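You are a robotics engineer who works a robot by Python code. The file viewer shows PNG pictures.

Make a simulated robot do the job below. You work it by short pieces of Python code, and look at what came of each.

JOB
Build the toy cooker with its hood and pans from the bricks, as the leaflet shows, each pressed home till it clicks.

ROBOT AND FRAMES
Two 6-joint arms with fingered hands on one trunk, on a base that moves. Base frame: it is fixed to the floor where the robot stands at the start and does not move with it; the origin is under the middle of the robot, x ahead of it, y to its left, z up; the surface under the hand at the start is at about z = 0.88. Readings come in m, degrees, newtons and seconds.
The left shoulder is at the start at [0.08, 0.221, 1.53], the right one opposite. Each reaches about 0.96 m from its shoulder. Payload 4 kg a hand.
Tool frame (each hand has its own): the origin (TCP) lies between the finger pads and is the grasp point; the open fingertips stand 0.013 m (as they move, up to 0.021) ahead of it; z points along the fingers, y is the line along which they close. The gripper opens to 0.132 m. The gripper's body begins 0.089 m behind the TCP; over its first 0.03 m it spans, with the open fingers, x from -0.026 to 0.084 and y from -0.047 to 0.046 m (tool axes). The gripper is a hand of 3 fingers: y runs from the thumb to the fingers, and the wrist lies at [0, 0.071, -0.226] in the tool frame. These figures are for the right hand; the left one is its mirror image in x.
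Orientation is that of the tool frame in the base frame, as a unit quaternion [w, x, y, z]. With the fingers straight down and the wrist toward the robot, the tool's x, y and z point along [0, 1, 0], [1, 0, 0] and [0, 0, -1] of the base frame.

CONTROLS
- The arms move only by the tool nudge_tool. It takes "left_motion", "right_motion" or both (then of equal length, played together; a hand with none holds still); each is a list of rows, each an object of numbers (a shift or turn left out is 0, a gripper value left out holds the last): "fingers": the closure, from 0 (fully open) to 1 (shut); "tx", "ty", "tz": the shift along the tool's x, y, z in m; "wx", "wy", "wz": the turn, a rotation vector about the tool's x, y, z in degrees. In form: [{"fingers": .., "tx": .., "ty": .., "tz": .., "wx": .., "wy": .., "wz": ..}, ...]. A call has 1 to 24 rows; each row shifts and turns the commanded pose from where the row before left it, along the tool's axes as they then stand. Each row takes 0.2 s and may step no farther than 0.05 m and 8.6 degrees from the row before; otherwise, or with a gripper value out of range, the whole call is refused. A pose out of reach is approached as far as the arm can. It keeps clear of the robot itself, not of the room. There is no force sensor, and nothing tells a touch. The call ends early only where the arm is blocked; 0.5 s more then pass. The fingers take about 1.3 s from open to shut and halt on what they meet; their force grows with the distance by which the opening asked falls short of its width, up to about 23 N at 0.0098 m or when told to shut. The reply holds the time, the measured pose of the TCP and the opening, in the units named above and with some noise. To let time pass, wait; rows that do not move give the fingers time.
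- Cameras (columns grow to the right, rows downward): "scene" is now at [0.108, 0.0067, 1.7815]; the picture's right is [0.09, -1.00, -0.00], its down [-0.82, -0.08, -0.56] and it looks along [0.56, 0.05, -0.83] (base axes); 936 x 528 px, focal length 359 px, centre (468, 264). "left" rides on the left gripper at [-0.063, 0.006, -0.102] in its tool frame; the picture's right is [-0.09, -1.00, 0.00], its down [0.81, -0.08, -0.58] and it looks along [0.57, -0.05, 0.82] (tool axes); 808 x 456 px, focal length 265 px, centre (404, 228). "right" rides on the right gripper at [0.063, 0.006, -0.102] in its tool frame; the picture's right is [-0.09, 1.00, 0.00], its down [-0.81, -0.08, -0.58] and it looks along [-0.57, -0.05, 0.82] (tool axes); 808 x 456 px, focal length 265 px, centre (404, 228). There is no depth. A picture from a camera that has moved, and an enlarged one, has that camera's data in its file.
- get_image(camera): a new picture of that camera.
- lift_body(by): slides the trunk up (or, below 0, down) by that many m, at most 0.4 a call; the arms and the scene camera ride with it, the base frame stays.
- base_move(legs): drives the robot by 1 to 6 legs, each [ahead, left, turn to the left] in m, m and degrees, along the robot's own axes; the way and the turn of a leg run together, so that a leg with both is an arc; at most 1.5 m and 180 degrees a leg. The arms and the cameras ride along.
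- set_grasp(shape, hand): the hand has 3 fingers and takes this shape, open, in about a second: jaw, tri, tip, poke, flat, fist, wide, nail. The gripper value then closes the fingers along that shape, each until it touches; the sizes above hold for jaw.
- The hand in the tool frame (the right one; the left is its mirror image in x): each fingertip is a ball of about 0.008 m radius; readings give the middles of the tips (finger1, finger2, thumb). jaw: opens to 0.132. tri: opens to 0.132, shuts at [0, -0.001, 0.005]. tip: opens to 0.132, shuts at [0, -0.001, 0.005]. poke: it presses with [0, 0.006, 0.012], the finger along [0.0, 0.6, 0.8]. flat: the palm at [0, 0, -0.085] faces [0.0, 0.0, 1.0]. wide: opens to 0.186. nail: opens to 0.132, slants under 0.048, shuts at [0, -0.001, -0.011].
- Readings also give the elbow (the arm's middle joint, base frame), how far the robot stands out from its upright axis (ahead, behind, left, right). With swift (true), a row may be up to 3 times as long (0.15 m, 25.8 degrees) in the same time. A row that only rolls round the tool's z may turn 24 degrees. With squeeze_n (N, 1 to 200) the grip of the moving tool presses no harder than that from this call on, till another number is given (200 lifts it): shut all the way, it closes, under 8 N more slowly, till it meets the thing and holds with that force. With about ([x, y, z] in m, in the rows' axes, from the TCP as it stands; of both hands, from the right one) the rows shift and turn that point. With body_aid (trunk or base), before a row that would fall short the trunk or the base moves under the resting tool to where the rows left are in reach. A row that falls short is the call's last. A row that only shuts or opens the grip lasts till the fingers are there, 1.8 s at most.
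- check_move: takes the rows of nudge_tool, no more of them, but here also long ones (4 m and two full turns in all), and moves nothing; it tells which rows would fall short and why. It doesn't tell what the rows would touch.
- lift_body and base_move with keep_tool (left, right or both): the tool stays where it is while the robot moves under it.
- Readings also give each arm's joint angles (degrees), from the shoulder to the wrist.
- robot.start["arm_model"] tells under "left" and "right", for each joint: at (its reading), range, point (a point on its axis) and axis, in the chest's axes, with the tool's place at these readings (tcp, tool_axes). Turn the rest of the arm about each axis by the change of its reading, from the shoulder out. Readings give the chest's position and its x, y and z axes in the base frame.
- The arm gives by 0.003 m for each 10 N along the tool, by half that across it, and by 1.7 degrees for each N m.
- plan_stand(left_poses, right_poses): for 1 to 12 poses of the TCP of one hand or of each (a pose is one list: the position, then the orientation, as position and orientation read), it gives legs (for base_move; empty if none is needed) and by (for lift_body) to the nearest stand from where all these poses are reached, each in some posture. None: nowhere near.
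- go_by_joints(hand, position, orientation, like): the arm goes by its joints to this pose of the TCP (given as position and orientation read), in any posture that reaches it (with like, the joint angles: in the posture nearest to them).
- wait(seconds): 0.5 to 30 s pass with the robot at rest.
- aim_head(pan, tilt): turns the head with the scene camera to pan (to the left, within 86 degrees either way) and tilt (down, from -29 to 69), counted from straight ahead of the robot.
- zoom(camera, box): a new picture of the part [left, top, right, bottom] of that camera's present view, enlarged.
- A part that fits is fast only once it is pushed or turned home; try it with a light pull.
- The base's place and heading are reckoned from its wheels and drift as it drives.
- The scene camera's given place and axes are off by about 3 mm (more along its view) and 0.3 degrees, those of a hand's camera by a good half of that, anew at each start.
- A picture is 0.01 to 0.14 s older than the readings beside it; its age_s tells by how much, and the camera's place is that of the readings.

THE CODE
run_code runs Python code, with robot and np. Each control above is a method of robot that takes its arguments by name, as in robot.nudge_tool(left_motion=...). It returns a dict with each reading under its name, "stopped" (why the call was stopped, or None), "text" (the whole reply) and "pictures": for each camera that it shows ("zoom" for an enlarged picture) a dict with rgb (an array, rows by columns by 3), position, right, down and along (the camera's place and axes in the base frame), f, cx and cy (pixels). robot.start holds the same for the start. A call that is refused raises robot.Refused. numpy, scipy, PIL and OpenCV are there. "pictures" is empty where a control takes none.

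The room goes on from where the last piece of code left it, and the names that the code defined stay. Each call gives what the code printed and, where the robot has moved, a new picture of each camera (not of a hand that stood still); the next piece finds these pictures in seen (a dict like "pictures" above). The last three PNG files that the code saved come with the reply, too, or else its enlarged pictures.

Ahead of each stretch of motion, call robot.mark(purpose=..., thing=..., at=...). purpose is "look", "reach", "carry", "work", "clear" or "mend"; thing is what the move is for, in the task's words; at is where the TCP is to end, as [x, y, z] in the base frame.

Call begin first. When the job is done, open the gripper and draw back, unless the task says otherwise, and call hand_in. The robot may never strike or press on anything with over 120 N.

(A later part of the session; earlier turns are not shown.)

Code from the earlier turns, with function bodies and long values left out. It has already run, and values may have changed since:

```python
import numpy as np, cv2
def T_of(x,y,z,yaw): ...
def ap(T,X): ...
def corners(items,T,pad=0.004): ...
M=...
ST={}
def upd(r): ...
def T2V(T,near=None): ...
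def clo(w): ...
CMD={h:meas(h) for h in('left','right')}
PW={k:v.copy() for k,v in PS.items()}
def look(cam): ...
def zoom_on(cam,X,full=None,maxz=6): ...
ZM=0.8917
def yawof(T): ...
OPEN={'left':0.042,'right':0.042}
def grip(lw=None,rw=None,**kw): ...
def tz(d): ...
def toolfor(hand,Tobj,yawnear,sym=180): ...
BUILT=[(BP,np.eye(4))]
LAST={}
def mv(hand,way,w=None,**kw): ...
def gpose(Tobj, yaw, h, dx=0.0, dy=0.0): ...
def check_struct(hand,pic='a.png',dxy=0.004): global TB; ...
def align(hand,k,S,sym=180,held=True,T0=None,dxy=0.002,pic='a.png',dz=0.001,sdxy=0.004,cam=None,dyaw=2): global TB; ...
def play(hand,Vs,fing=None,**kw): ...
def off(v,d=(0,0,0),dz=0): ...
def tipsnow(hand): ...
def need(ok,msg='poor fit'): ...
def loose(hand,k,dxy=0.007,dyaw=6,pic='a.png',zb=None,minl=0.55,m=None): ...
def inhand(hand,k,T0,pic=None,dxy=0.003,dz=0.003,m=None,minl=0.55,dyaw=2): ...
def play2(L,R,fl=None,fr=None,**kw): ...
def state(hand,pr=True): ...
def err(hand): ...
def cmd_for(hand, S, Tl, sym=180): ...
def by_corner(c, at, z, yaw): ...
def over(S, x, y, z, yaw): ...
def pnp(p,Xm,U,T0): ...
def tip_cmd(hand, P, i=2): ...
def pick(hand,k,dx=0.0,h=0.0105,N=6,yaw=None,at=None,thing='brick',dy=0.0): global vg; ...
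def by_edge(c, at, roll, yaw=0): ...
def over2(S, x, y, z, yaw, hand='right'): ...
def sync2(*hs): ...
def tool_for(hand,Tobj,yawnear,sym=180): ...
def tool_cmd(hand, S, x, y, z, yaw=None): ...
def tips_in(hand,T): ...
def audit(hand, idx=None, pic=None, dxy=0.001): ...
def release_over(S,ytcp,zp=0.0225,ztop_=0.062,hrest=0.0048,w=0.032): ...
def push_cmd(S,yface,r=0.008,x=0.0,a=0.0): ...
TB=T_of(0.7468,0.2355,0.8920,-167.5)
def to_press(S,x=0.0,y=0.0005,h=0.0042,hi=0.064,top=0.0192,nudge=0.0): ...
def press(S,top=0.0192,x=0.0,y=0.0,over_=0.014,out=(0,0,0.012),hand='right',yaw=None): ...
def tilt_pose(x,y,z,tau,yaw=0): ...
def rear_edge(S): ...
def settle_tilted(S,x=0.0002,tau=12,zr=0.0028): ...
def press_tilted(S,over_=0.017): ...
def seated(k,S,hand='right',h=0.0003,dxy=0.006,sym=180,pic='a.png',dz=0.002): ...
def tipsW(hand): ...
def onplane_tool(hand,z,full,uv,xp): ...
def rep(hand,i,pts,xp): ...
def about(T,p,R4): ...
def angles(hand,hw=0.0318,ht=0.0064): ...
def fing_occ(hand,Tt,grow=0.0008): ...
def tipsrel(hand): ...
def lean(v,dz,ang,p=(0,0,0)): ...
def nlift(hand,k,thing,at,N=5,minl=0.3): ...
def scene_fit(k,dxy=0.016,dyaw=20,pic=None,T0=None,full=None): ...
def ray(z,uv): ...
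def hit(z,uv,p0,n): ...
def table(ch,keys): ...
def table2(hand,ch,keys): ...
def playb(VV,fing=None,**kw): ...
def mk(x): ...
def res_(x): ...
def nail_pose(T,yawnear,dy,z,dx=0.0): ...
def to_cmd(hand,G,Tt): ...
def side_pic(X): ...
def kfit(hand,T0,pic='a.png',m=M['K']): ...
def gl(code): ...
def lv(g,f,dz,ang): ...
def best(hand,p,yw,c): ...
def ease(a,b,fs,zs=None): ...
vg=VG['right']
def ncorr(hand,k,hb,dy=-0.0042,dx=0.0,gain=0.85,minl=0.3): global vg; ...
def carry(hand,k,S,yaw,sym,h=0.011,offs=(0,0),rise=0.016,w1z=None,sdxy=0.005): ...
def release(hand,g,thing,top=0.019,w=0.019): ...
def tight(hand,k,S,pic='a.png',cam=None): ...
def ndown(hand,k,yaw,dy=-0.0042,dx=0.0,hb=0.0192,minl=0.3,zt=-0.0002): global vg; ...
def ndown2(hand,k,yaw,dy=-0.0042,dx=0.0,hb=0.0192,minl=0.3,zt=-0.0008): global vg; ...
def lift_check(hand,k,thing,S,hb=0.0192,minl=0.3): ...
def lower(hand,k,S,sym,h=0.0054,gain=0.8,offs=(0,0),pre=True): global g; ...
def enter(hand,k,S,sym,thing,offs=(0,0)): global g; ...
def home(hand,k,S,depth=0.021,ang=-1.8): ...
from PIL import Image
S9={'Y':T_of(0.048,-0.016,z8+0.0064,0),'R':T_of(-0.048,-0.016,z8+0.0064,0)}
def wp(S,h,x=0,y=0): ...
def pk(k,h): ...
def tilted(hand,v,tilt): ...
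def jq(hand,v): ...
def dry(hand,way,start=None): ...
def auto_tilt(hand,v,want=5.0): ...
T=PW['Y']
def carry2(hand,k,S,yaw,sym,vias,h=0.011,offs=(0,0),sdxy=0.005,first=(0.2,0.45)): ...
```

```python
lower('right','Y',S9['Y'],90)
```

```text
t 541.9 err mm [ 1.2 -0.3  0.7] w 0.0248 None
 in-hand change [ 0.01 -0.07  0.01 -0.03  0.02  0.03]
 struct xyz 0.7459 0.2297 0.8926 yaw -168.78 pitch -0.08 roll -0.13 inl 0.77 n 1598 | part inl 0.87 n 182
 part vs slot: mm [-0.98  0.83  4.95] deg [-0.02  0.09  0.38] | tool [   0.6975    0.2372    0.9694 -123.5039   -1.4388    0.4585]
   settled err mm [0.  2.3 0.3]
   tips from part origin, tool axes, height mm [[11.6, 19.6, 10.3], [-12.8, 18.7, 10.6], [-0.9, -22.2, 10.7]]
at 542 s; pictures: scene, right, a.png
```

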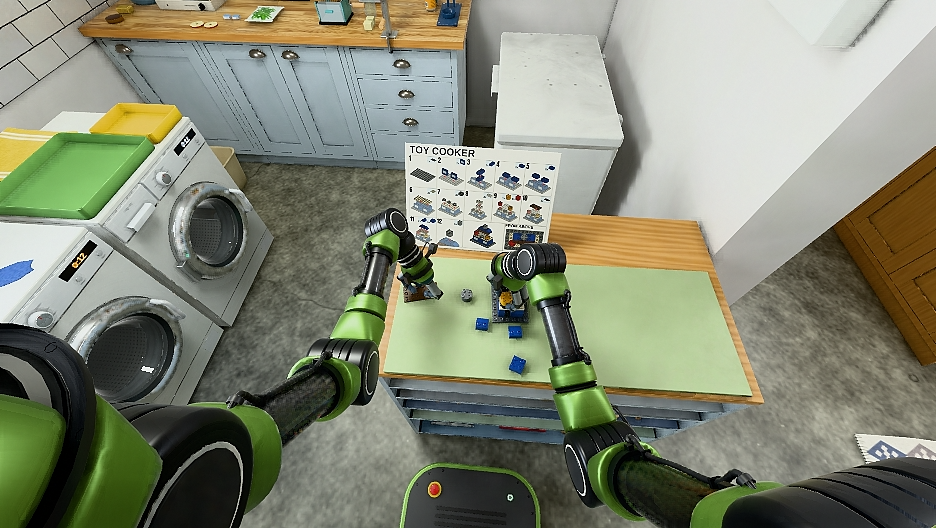

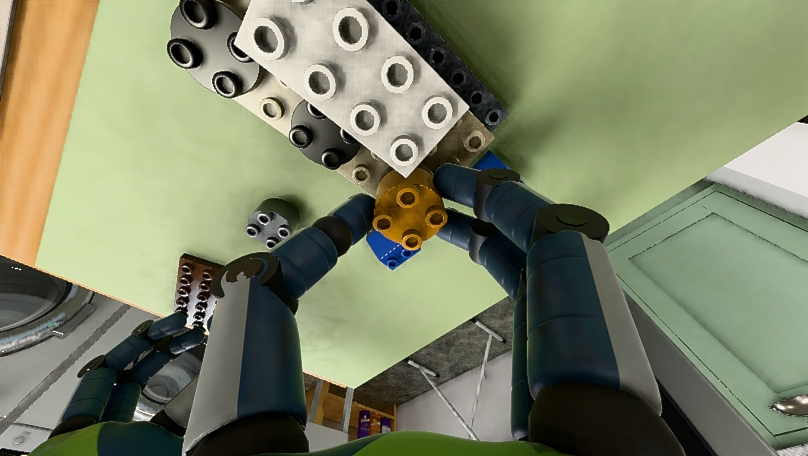

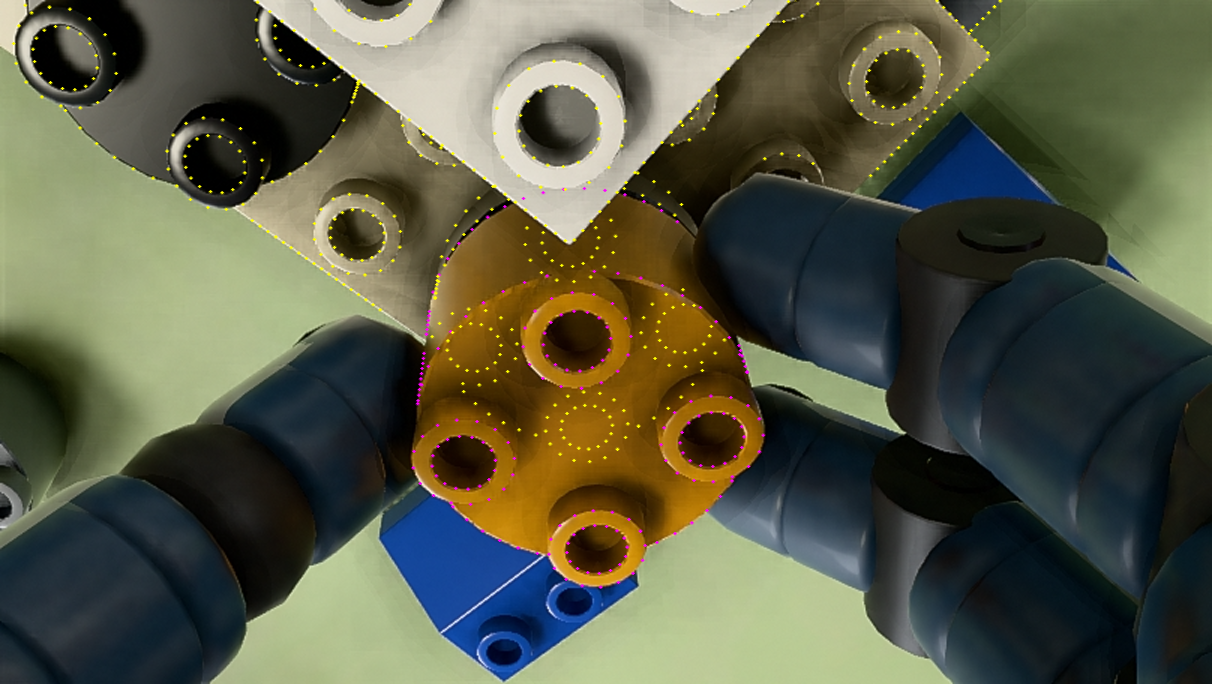

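```python
lower('right','Y',S9['Y'],90,h=0.0046,gain=0.9,pre=False)
```

```text
t 542.5 err mm [ 0.1 -0.1 -1.5] w 0.0243 None
 in-hand change [ 0.22 -0.34 -0.12  0.51  0.88  0.04]
 struct xyz 0.7463 0.2289 0.8919 yaw -168.88 pitch -0.09 roll 0.01 inl 0.79 n 1576 | part inl 0.90 n 183
 part vs slot: mm [-0.49  0.51  4.03] deg [ 0.84 -0.49 -0.04] | tool [   0.6971    0.2366    0.9679 -124.0722   -1.5606    0.5181]
   settled err mm [ 0.6  1.1 -0.9]
   tips from part origin, tool axes, height mm [[11.5, 20.0, 10.4], [-12.9, 19.1, 10.7], [-1.0, -21.8, 10.8]]
at 542 s; pictures: scene, a.png
```

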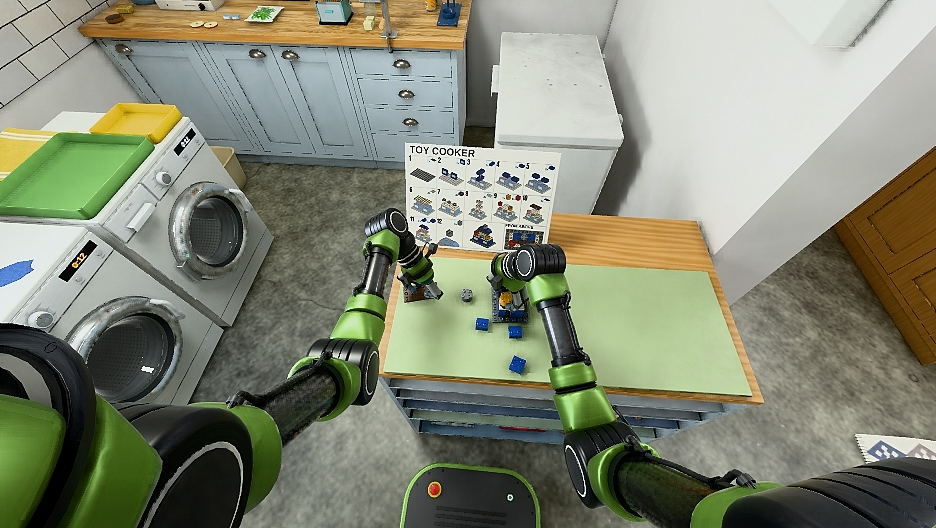

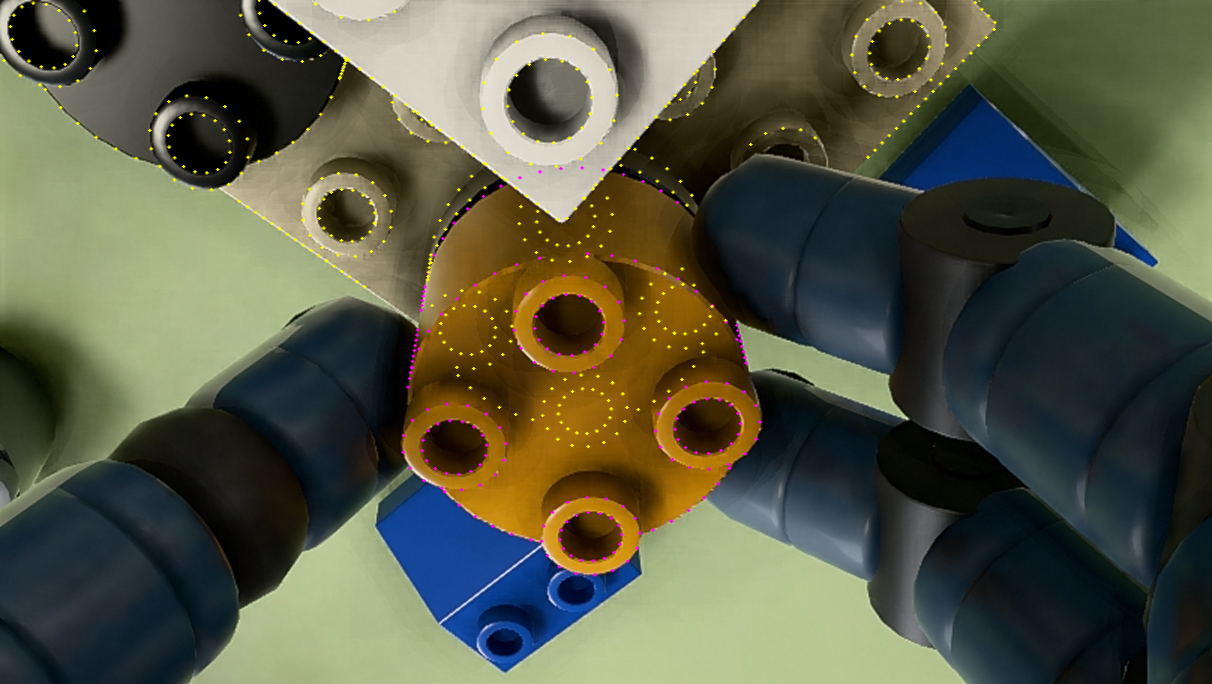

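```python
enter('right','Y',S9['Y'],90,'yellow round brick')
```

```text
t 543.3 err mm [-0.7 -0.3  0.8] w 0.0243 None
 in-hand change [-0.06  0.07  0.55  0.17 -0.06  0.01]
 struct xyz 0.7465 0.2276 0.8920 yaw -168.58 pitch -0.12 roll -0.09 inl 0.77 n 1546 | part inl 0.91 n 183
 part vs slot: mm [ 0.05 -0.25  2.96] deg [ 0.3  -0.15 -0.24] | tool [   0.6965    0.2355    0.9664 -123.9809   -0.9102    0.1659]
   settled err mm [ 0.8 -0.1  0.7]
   tips from part origin, tool axes, height mm [[11.4, 19.0, 9.5], [-12.9, 19.0, 10.2], [-1.0, -21.9, 10.3]]
at 543 s; pictures: scene, a.png
```

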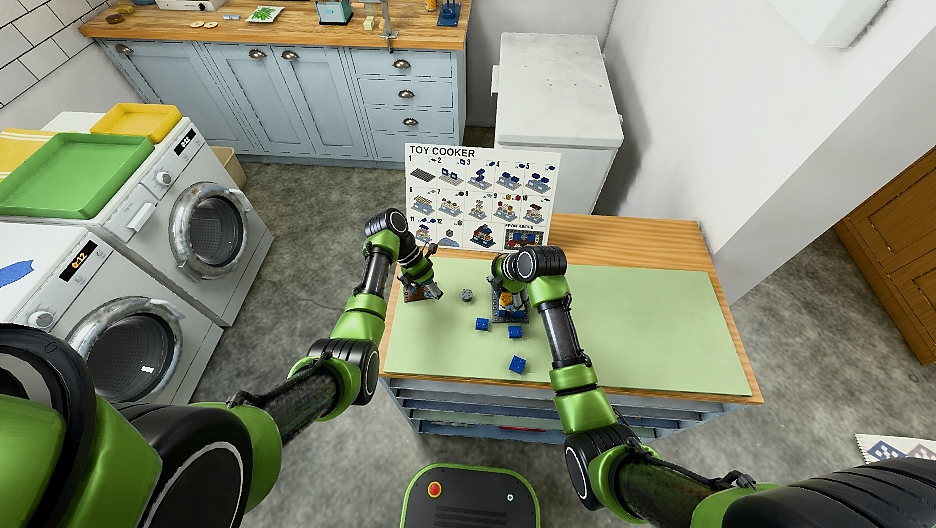

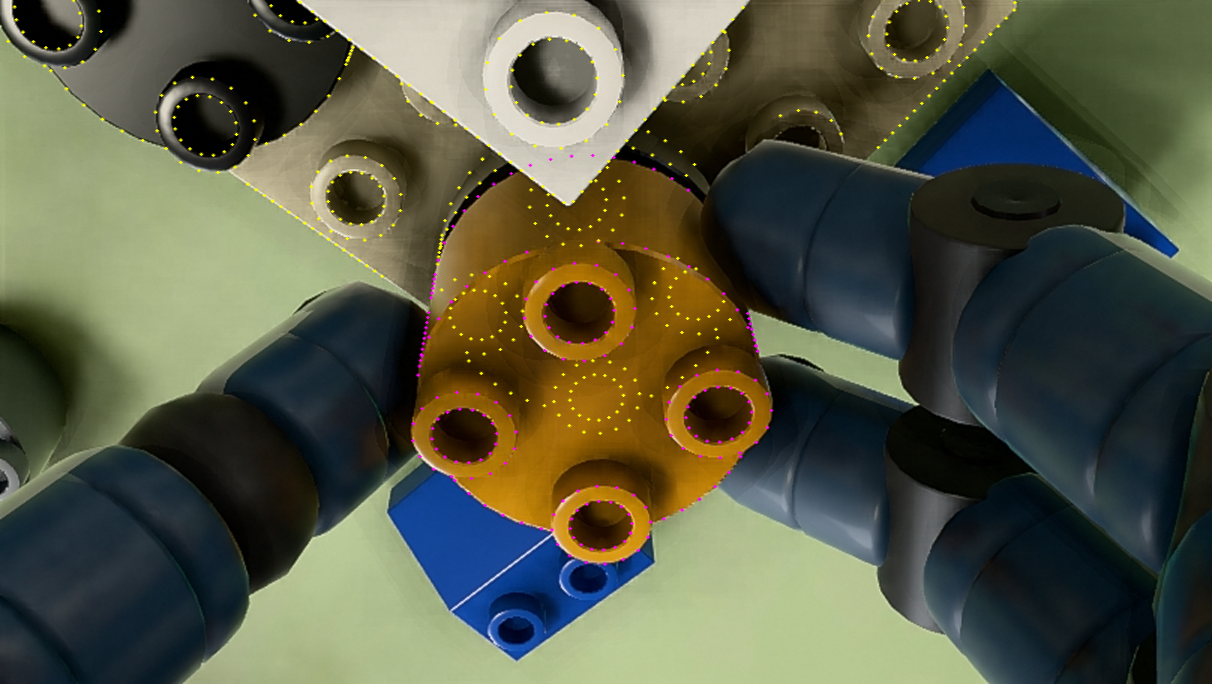

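```python
def over_studs(hand,S,x,y,yaw,thing,wopen=0.037,top=0.0192,h=0.0034):
    g0=tool_cmd(hand,S,x,y,top+0.00445+0.0125+h+0.003,yaw)
    robot.mark(purpose='work',thing=thing,at=[float(g0[0]),float(g0[1]),float(g0[2]-h-0.003)])
    c=T2V(CMD[hand],yaw);a=off(c,dz=0.001);b=a.copy();b[2]=a[2]*0.45+g0[2]*0.55;d=a*0.6+g0*0.4;d[2]=g0[2]
    play(hand,[a,a,b,d,g0,g0],fing=[clo(wopen),None,None,None,clo(0.003),clo(0.003)],squeeze_n=200);OPEN[hand]=0.003
def refresh(hand,pic=None):
    full,oc=check_struct(hand,pic=pic);LAST['Tt']=full['tool'];err(hand)
    t=ap(np.linalg.inv(TB)@full['tool'],np.array(upd(robot.get_image(camera=hand))[hand+'_fingertips'] if False else ST[hand+'_fingertips']));print(' tips in TB frame',(t*1000).round(1).tolist())
c=T2V(CMD['right'],-124);grip(rw=0.037)
S=S9['Y'];yw=yawof(TB)+45
g0=tool_cmd('right',S,-0.0025,-0.0025,0.0192+0.00445+0.0125+0.0034+0.005,yw)
robot.mark(purpose='work',thing='yellow round brick',at=[float(g0[0]),float(g0[1]),float(g0[2]-0.0084)])
a=off(c,dz=0.012);d=c*0.6+g0*0.4;d[2]=g0[2]
play('right',[a,d,g0,g0],fing=[None,None,clo(0.003),clo(0.003)],squeeze_n=200);OPEN['right']=0.003
refresh('right',pic='a.png')
```

```text
t 544.3 right w 0.0358 tips [[0.0118, 0.0263, 0.0061], [-0.012, 0.0271, 0.0054], [0.0003, -0.027, 0.0045]] pos [0.6971, 0.235, 0.9654] None
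 t 545.7 err mm [ 1.4  0.9 -3.6] w 0.0084 None
 struct xyz 0.7469 0.2277 0.8924 yaw -168.55 pitch -0.08 roll 0.04 inl 0.74 n 1180
   settled err mm [ 1.7  1.4 -2.4]
 tips in TB frame [[43.8, -3.4, 92.2], [62.5, -18.4, 92.0], [34.9, -29.3, 93.7]]
at 546 s; pictures: scene, right, a.png
```

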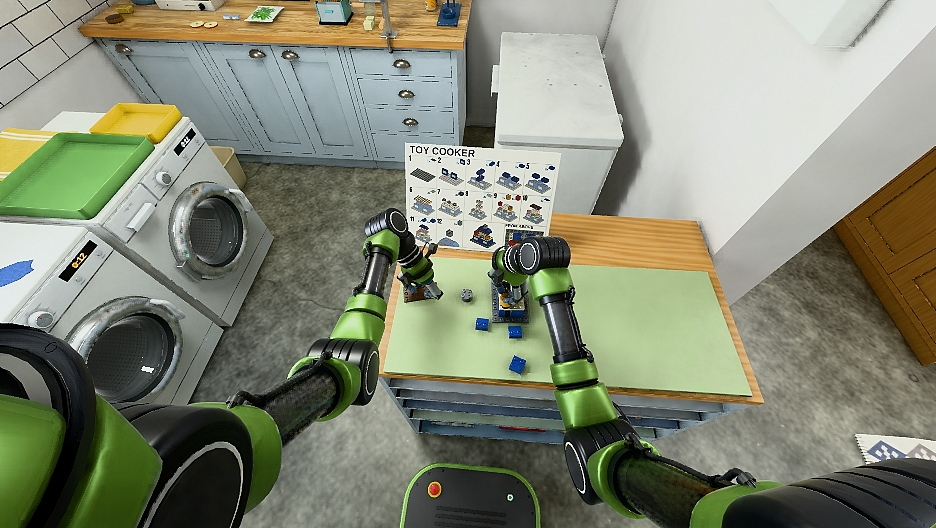

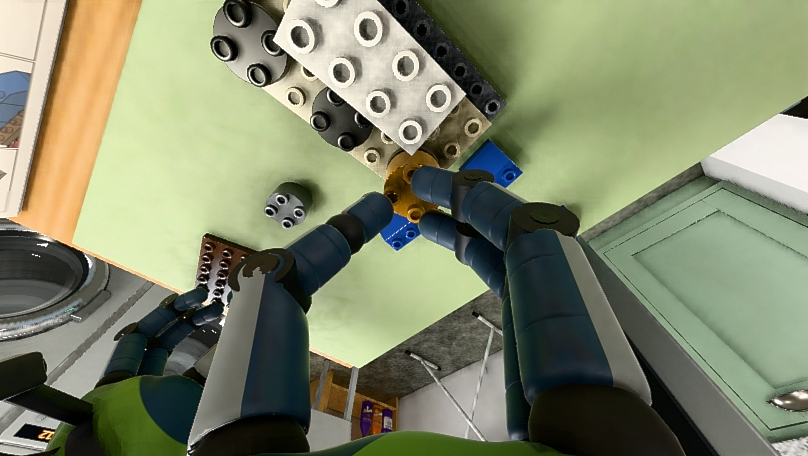

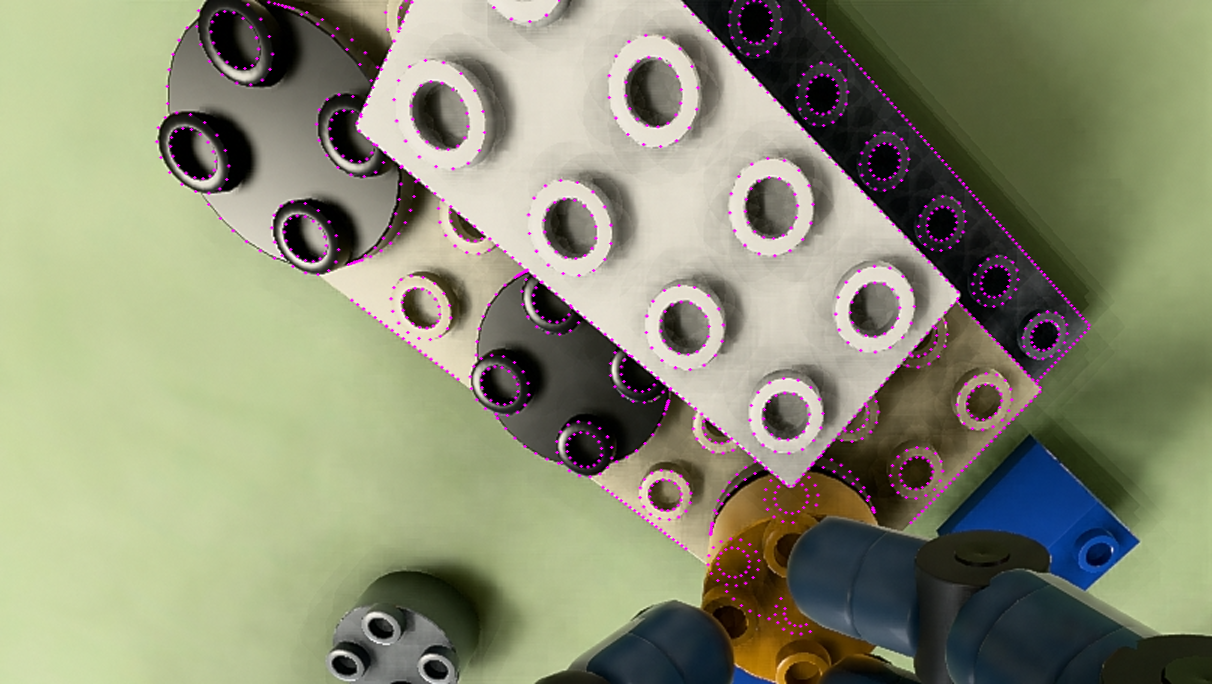

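```python
def refresh(hand,pic=None):
    full,oc=check_struct(hand,pic=pic);LAST['Tt']=full['tool'];err(hand)
    r=robot.get_image(camera=hand)
    if hand+'_fingertips' in r: upd(r)
    t=ap(np.linalg.inv(TB)@full['tool'],np.array(ST[hand+'_fingertips']));print(' t',ST['clock'],'w',ST[hand+'_grip_width'],'tips in TB frame',(t*1000).round(1).tolist())
refresh('right');tight('right','Y',tz(0.003)@S9['Y'])
```

```text
struct xyz 0.7469 0.2276 0.8924 yaw -168.55 pitch -0.08 roll 0.04 inl 0.73 n 1180
   settled err mm [ 1.7  1.4 -2.4]
 t 545.7 w 0.0084 tips in TB frame [[43.8, -3.4, 92.1], [62.5, -18.4, 92.0], [34.9, -29.3, 93.7]]
Y [ 0.22 -0.27 -0.42  0.46 -0.44 -0.02] inl 0.90 n 88
at 546 s; pictures: a.png
```

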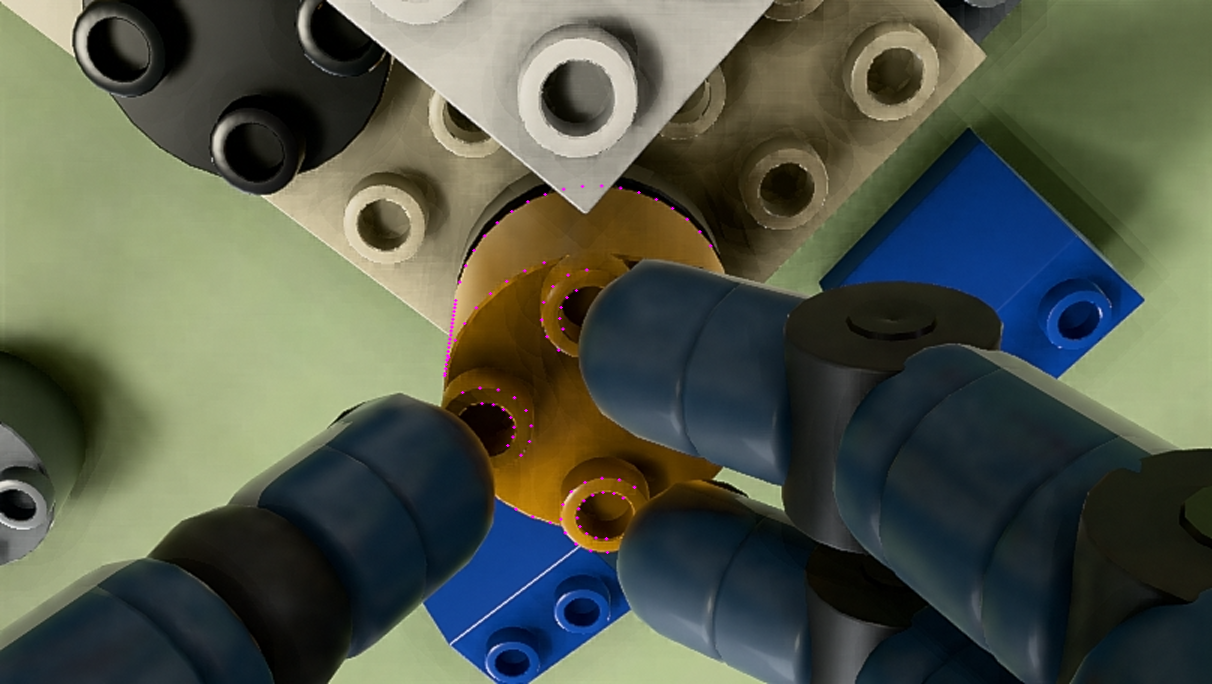

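```python
r=robot.get_image(camera='right');print([k for k in r.keys()]);print(r['text'][:600])
print(robot.check_move(right_motion=[{'tz':0.0}])['text'])
print(ap(look('right')['tool'],np.array(ST['right_fingertips'])).round(4), ST['right_fingertips'])
```

```text
['stopped', 'text', 'taken', 'pictures']
taken
every row is in reach
right fingertips at the last pose, as now bent (base frame): [[0.702, 0.222, 0.986], [0.681, 0.233, 0.986], [0.706, 0.249, 0.988]]
[[0.7034 0.2224 0.9846]
 [0.6821 0.2334 0.9845]
 [0.707  0.2495 0.9861]] [[0.0119, 0.011, 0.0059], [-0.0119, 0.0135, 0.0061], [0.0, -0.0136, 0.0043]]
at 546 s; pictures: scene
```

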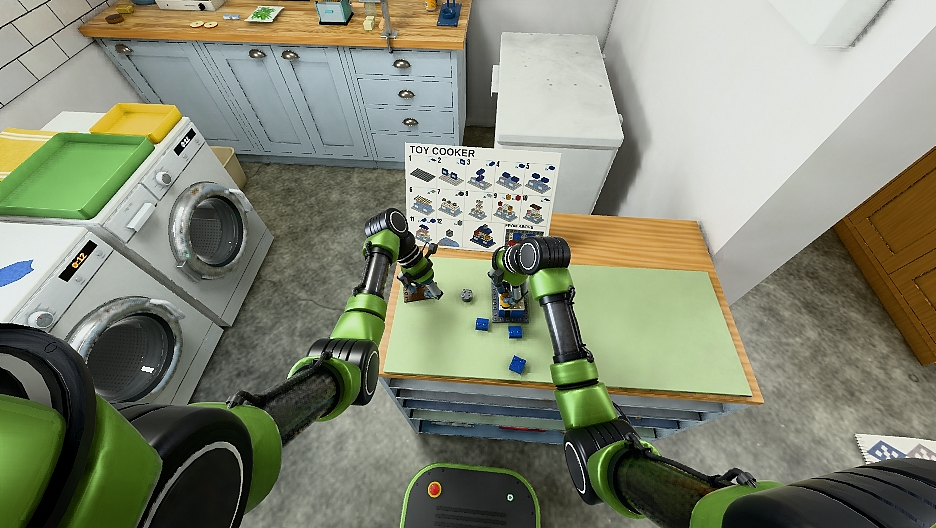

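```python
g0=tool_cmd('right',S,-0.0025,-0.0025,0.0192+0.00445+0.0125,yw)
play('right',[off(g0,dz=0.0085),off(g0,dz=0.0085)]);refresh('right')
```

```text
t 546.7 err mm [ 0.8  0.3 -0.8] w 0.0042 None
 struct xyz 0.7457 0.2284 0.8927 yaw -168.70 pitch -0.15 roll -0.09 inl 0.74 n 1203
   settled err mm [ 0.   1.6 -1.5]
 t 546.7 w 0.0042 tips in TB frame [[45.2, -1.9, 96.5], [61.8, -19.3, 97.1], [38.5, -26.0, 98.0]]
at 547 s; pictures: scene, right, 1867_zoom.png
```

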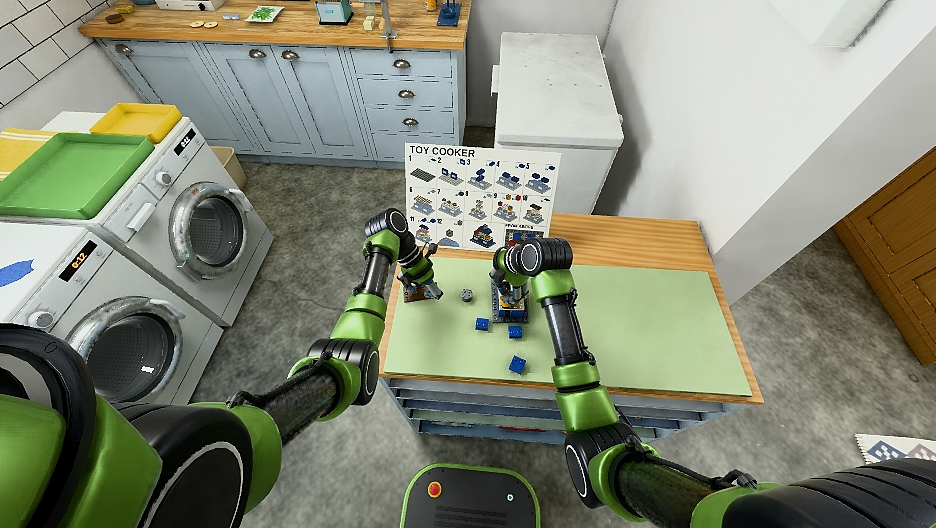

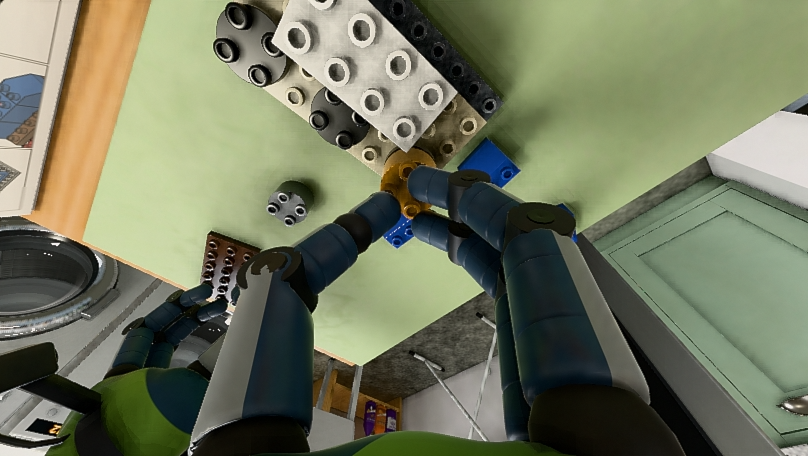

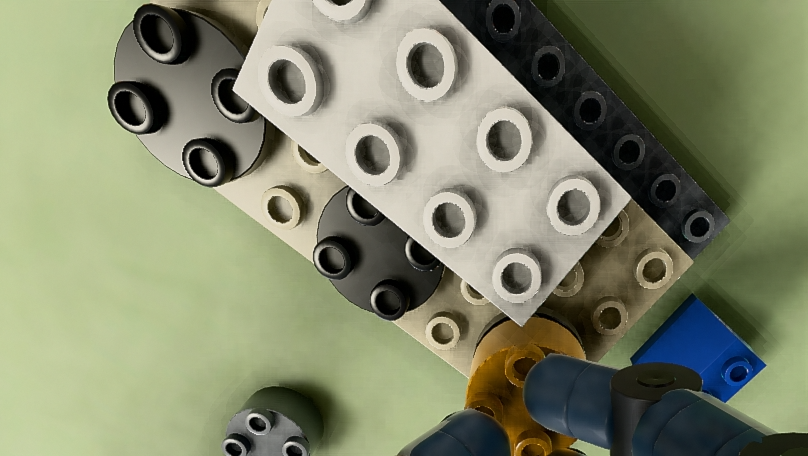

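```python
g0=tool_cmd('right',S,-0.004,-0.004,0.0192+0.00445+0.0125,yw)
play('right',[off(g0,dz=0.005),off(g0,dz=-0.002),off(g0,dz=-0.009),off(g0,dz=-0.014),off(g0,dz=-0.014)])
refresh('right');tight('right','Y',S9['Y'])
```

```text
t 548.2 err mm [2.  3.6 9.9] w 0.0059 None
 struct xyz 0.7466 0.2296 0.8914 yaw -168.73 pitch -0.02 roll -0.13 inl 0.77 n 1116
   settled err mm [2.7 4.2 9.4]
 t 548.2 w 0.0059 tips in TB frame [[37.1, -9.1, 89.6], [54.1, -25.7, 89.4], [36.2, -26.5, 88.8]]
Y [-0.06  0.05  1.19 -0.48 -0.62  0.  ] inl 0.71 n 34
at 548 s; pictures: scene, right, a.png
```

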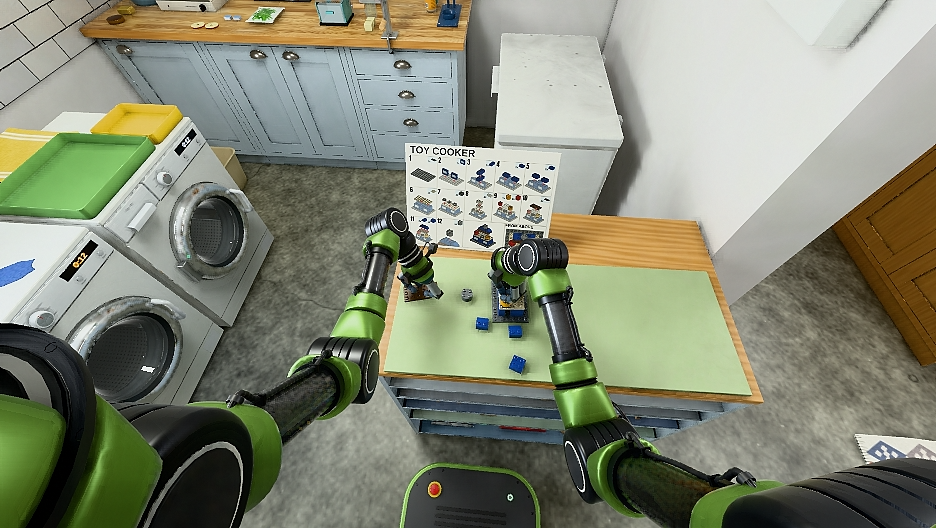

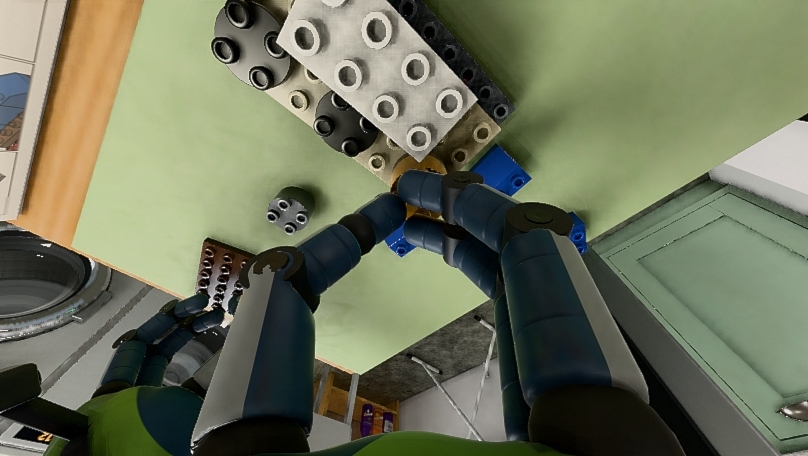

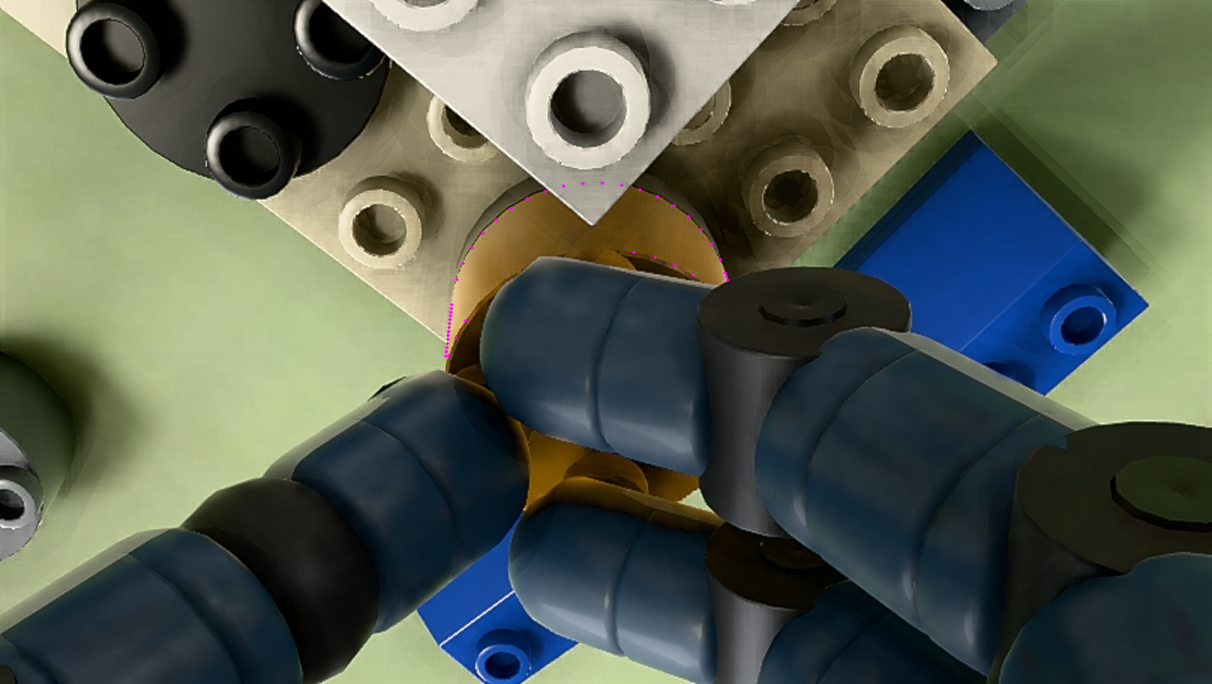

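```python
tight('right','Y',S9['Y'],pic='b.png',cam='scene')
p=zoom_on('scene',corners(M['Rd'],TB@S9['Y'],0.02),look('scene'));Image.fromarray(p['rgb']).save('c.png')
```

```text
Y [ 0.44 -0.15  0.36 -0.69  0.02  2.92] inl 0.20 n 203
at 548 s; pictures: b.png, c.png
```

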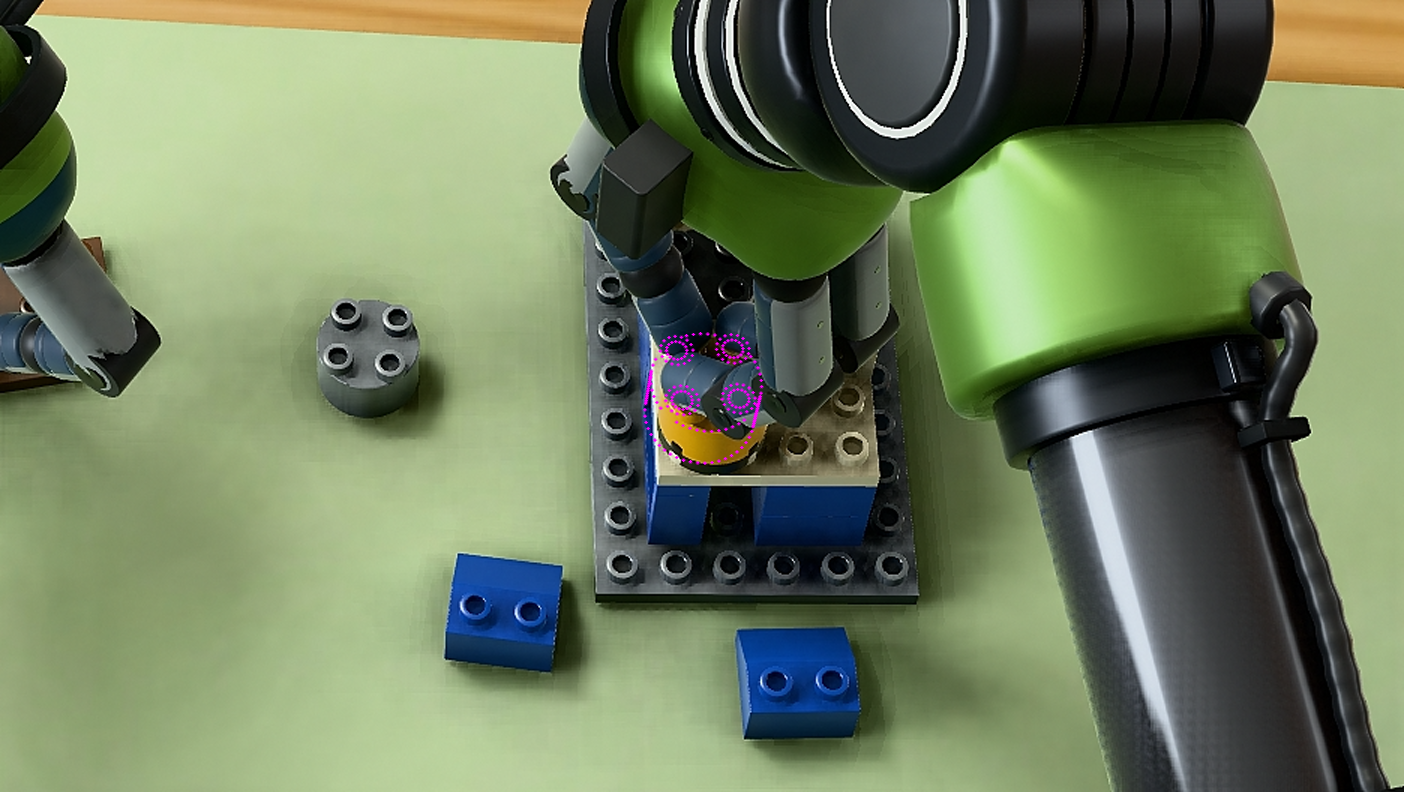

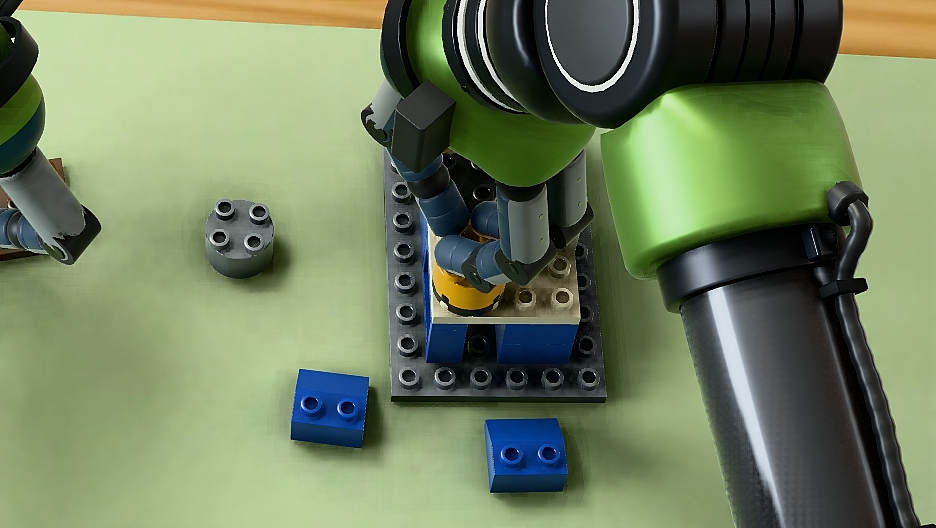

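```python
robot.mark(purpose='clear',thing='yellow round brick',at=[float(g0[0]),float(g0[1]),float(g0[2]+0.02)])
play('right',[off(g0,dz=-0.005),off(g0,dz=0.003),off(g0,dz=0.012),off(g0,dz=0.021)],fing=[None,None,None,clo(0.04)]);OPEN['right']=0.04
refresh('right');tight('right','Y',S9['Y'])
```

```text
t 549.7 err mm [-0.2  0.3 -0.8] w 0.0393 None
 struct xyz 0.7431 0.2247 0.8935 yaw -168.06 pitch -0.07 roll 0.08 inl 0.72 n 1342
   settled err mm [-0.8  1.   0.1]
 t 549.7 w 0.0393 tips in TB frame [[52.2, 5.1, 110.0], [69.3, -12.3, 110.4], [21.6, -42.2, 110.9]]
Y [ 0.29 -0.35 -0.73 -0.19 -0.33 -0.24] inl 0.85 n 184
at 550 s; pictures: scene, right, a.png
```

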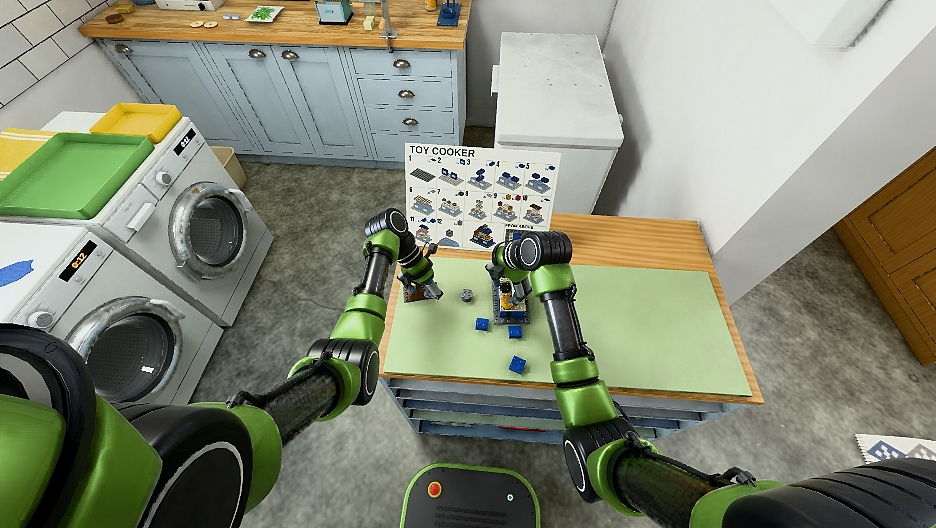

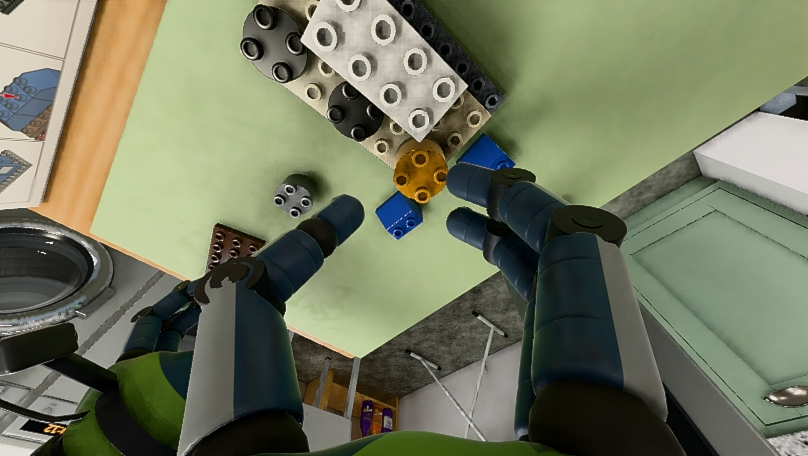

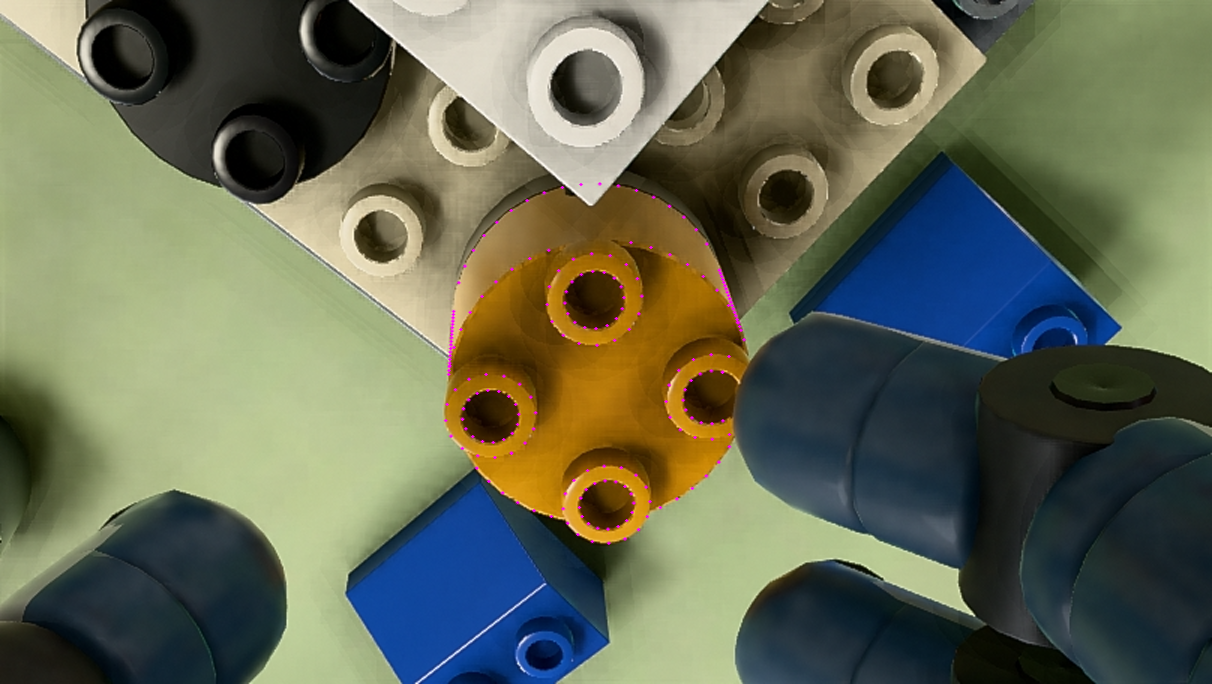

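```python
BUILT.append((M['Rd'],S9['Y']))
T=scene_fit('R',dxy=0.006,dyaw=10,pic='b.png')
vr=gpose(T,yawof(T)-45,0.0105+0.022,dy=-0.0012);vr[1]+=0.0025
v0=T2V(CMD['right'],-124)
w1=v0*0.75+vr*0.25;w1[2]=1.018
w2=v0*0.25+vr*0.75;w2[2]=0.995
robot.mark(purpose='reach',thing='red round brick',at=[float(T[0,3]),float(T[1,3]),float(ZM+0.0155)])
mv('right',[w1,w2,vr])
loose('right','R',minl=0.45)
```

```text
R xyz 0.8092 0.1141 0.8917 yaw -21.52 pitch 0.00 roll 0.00 inl 0.01
 t 552.3 right 9 rows; meas [  0.8084   0.1181   0.9295 -66.5709   0.089    0.1355] err mm [-0.3  0.4  0.3] w 0.0402 chest z 1.5131
  R xyz 0.8160 0.1110 0.8903 yaw -15.54 pitch 0.00 roll 0.00 | tool xyz 0.0039 0.0105 0.0381 yaw 38.96 pitch 0.15 roll 179.80 inl 0.91
at 552 s; pictures: scene, right, b.png, a.png
```

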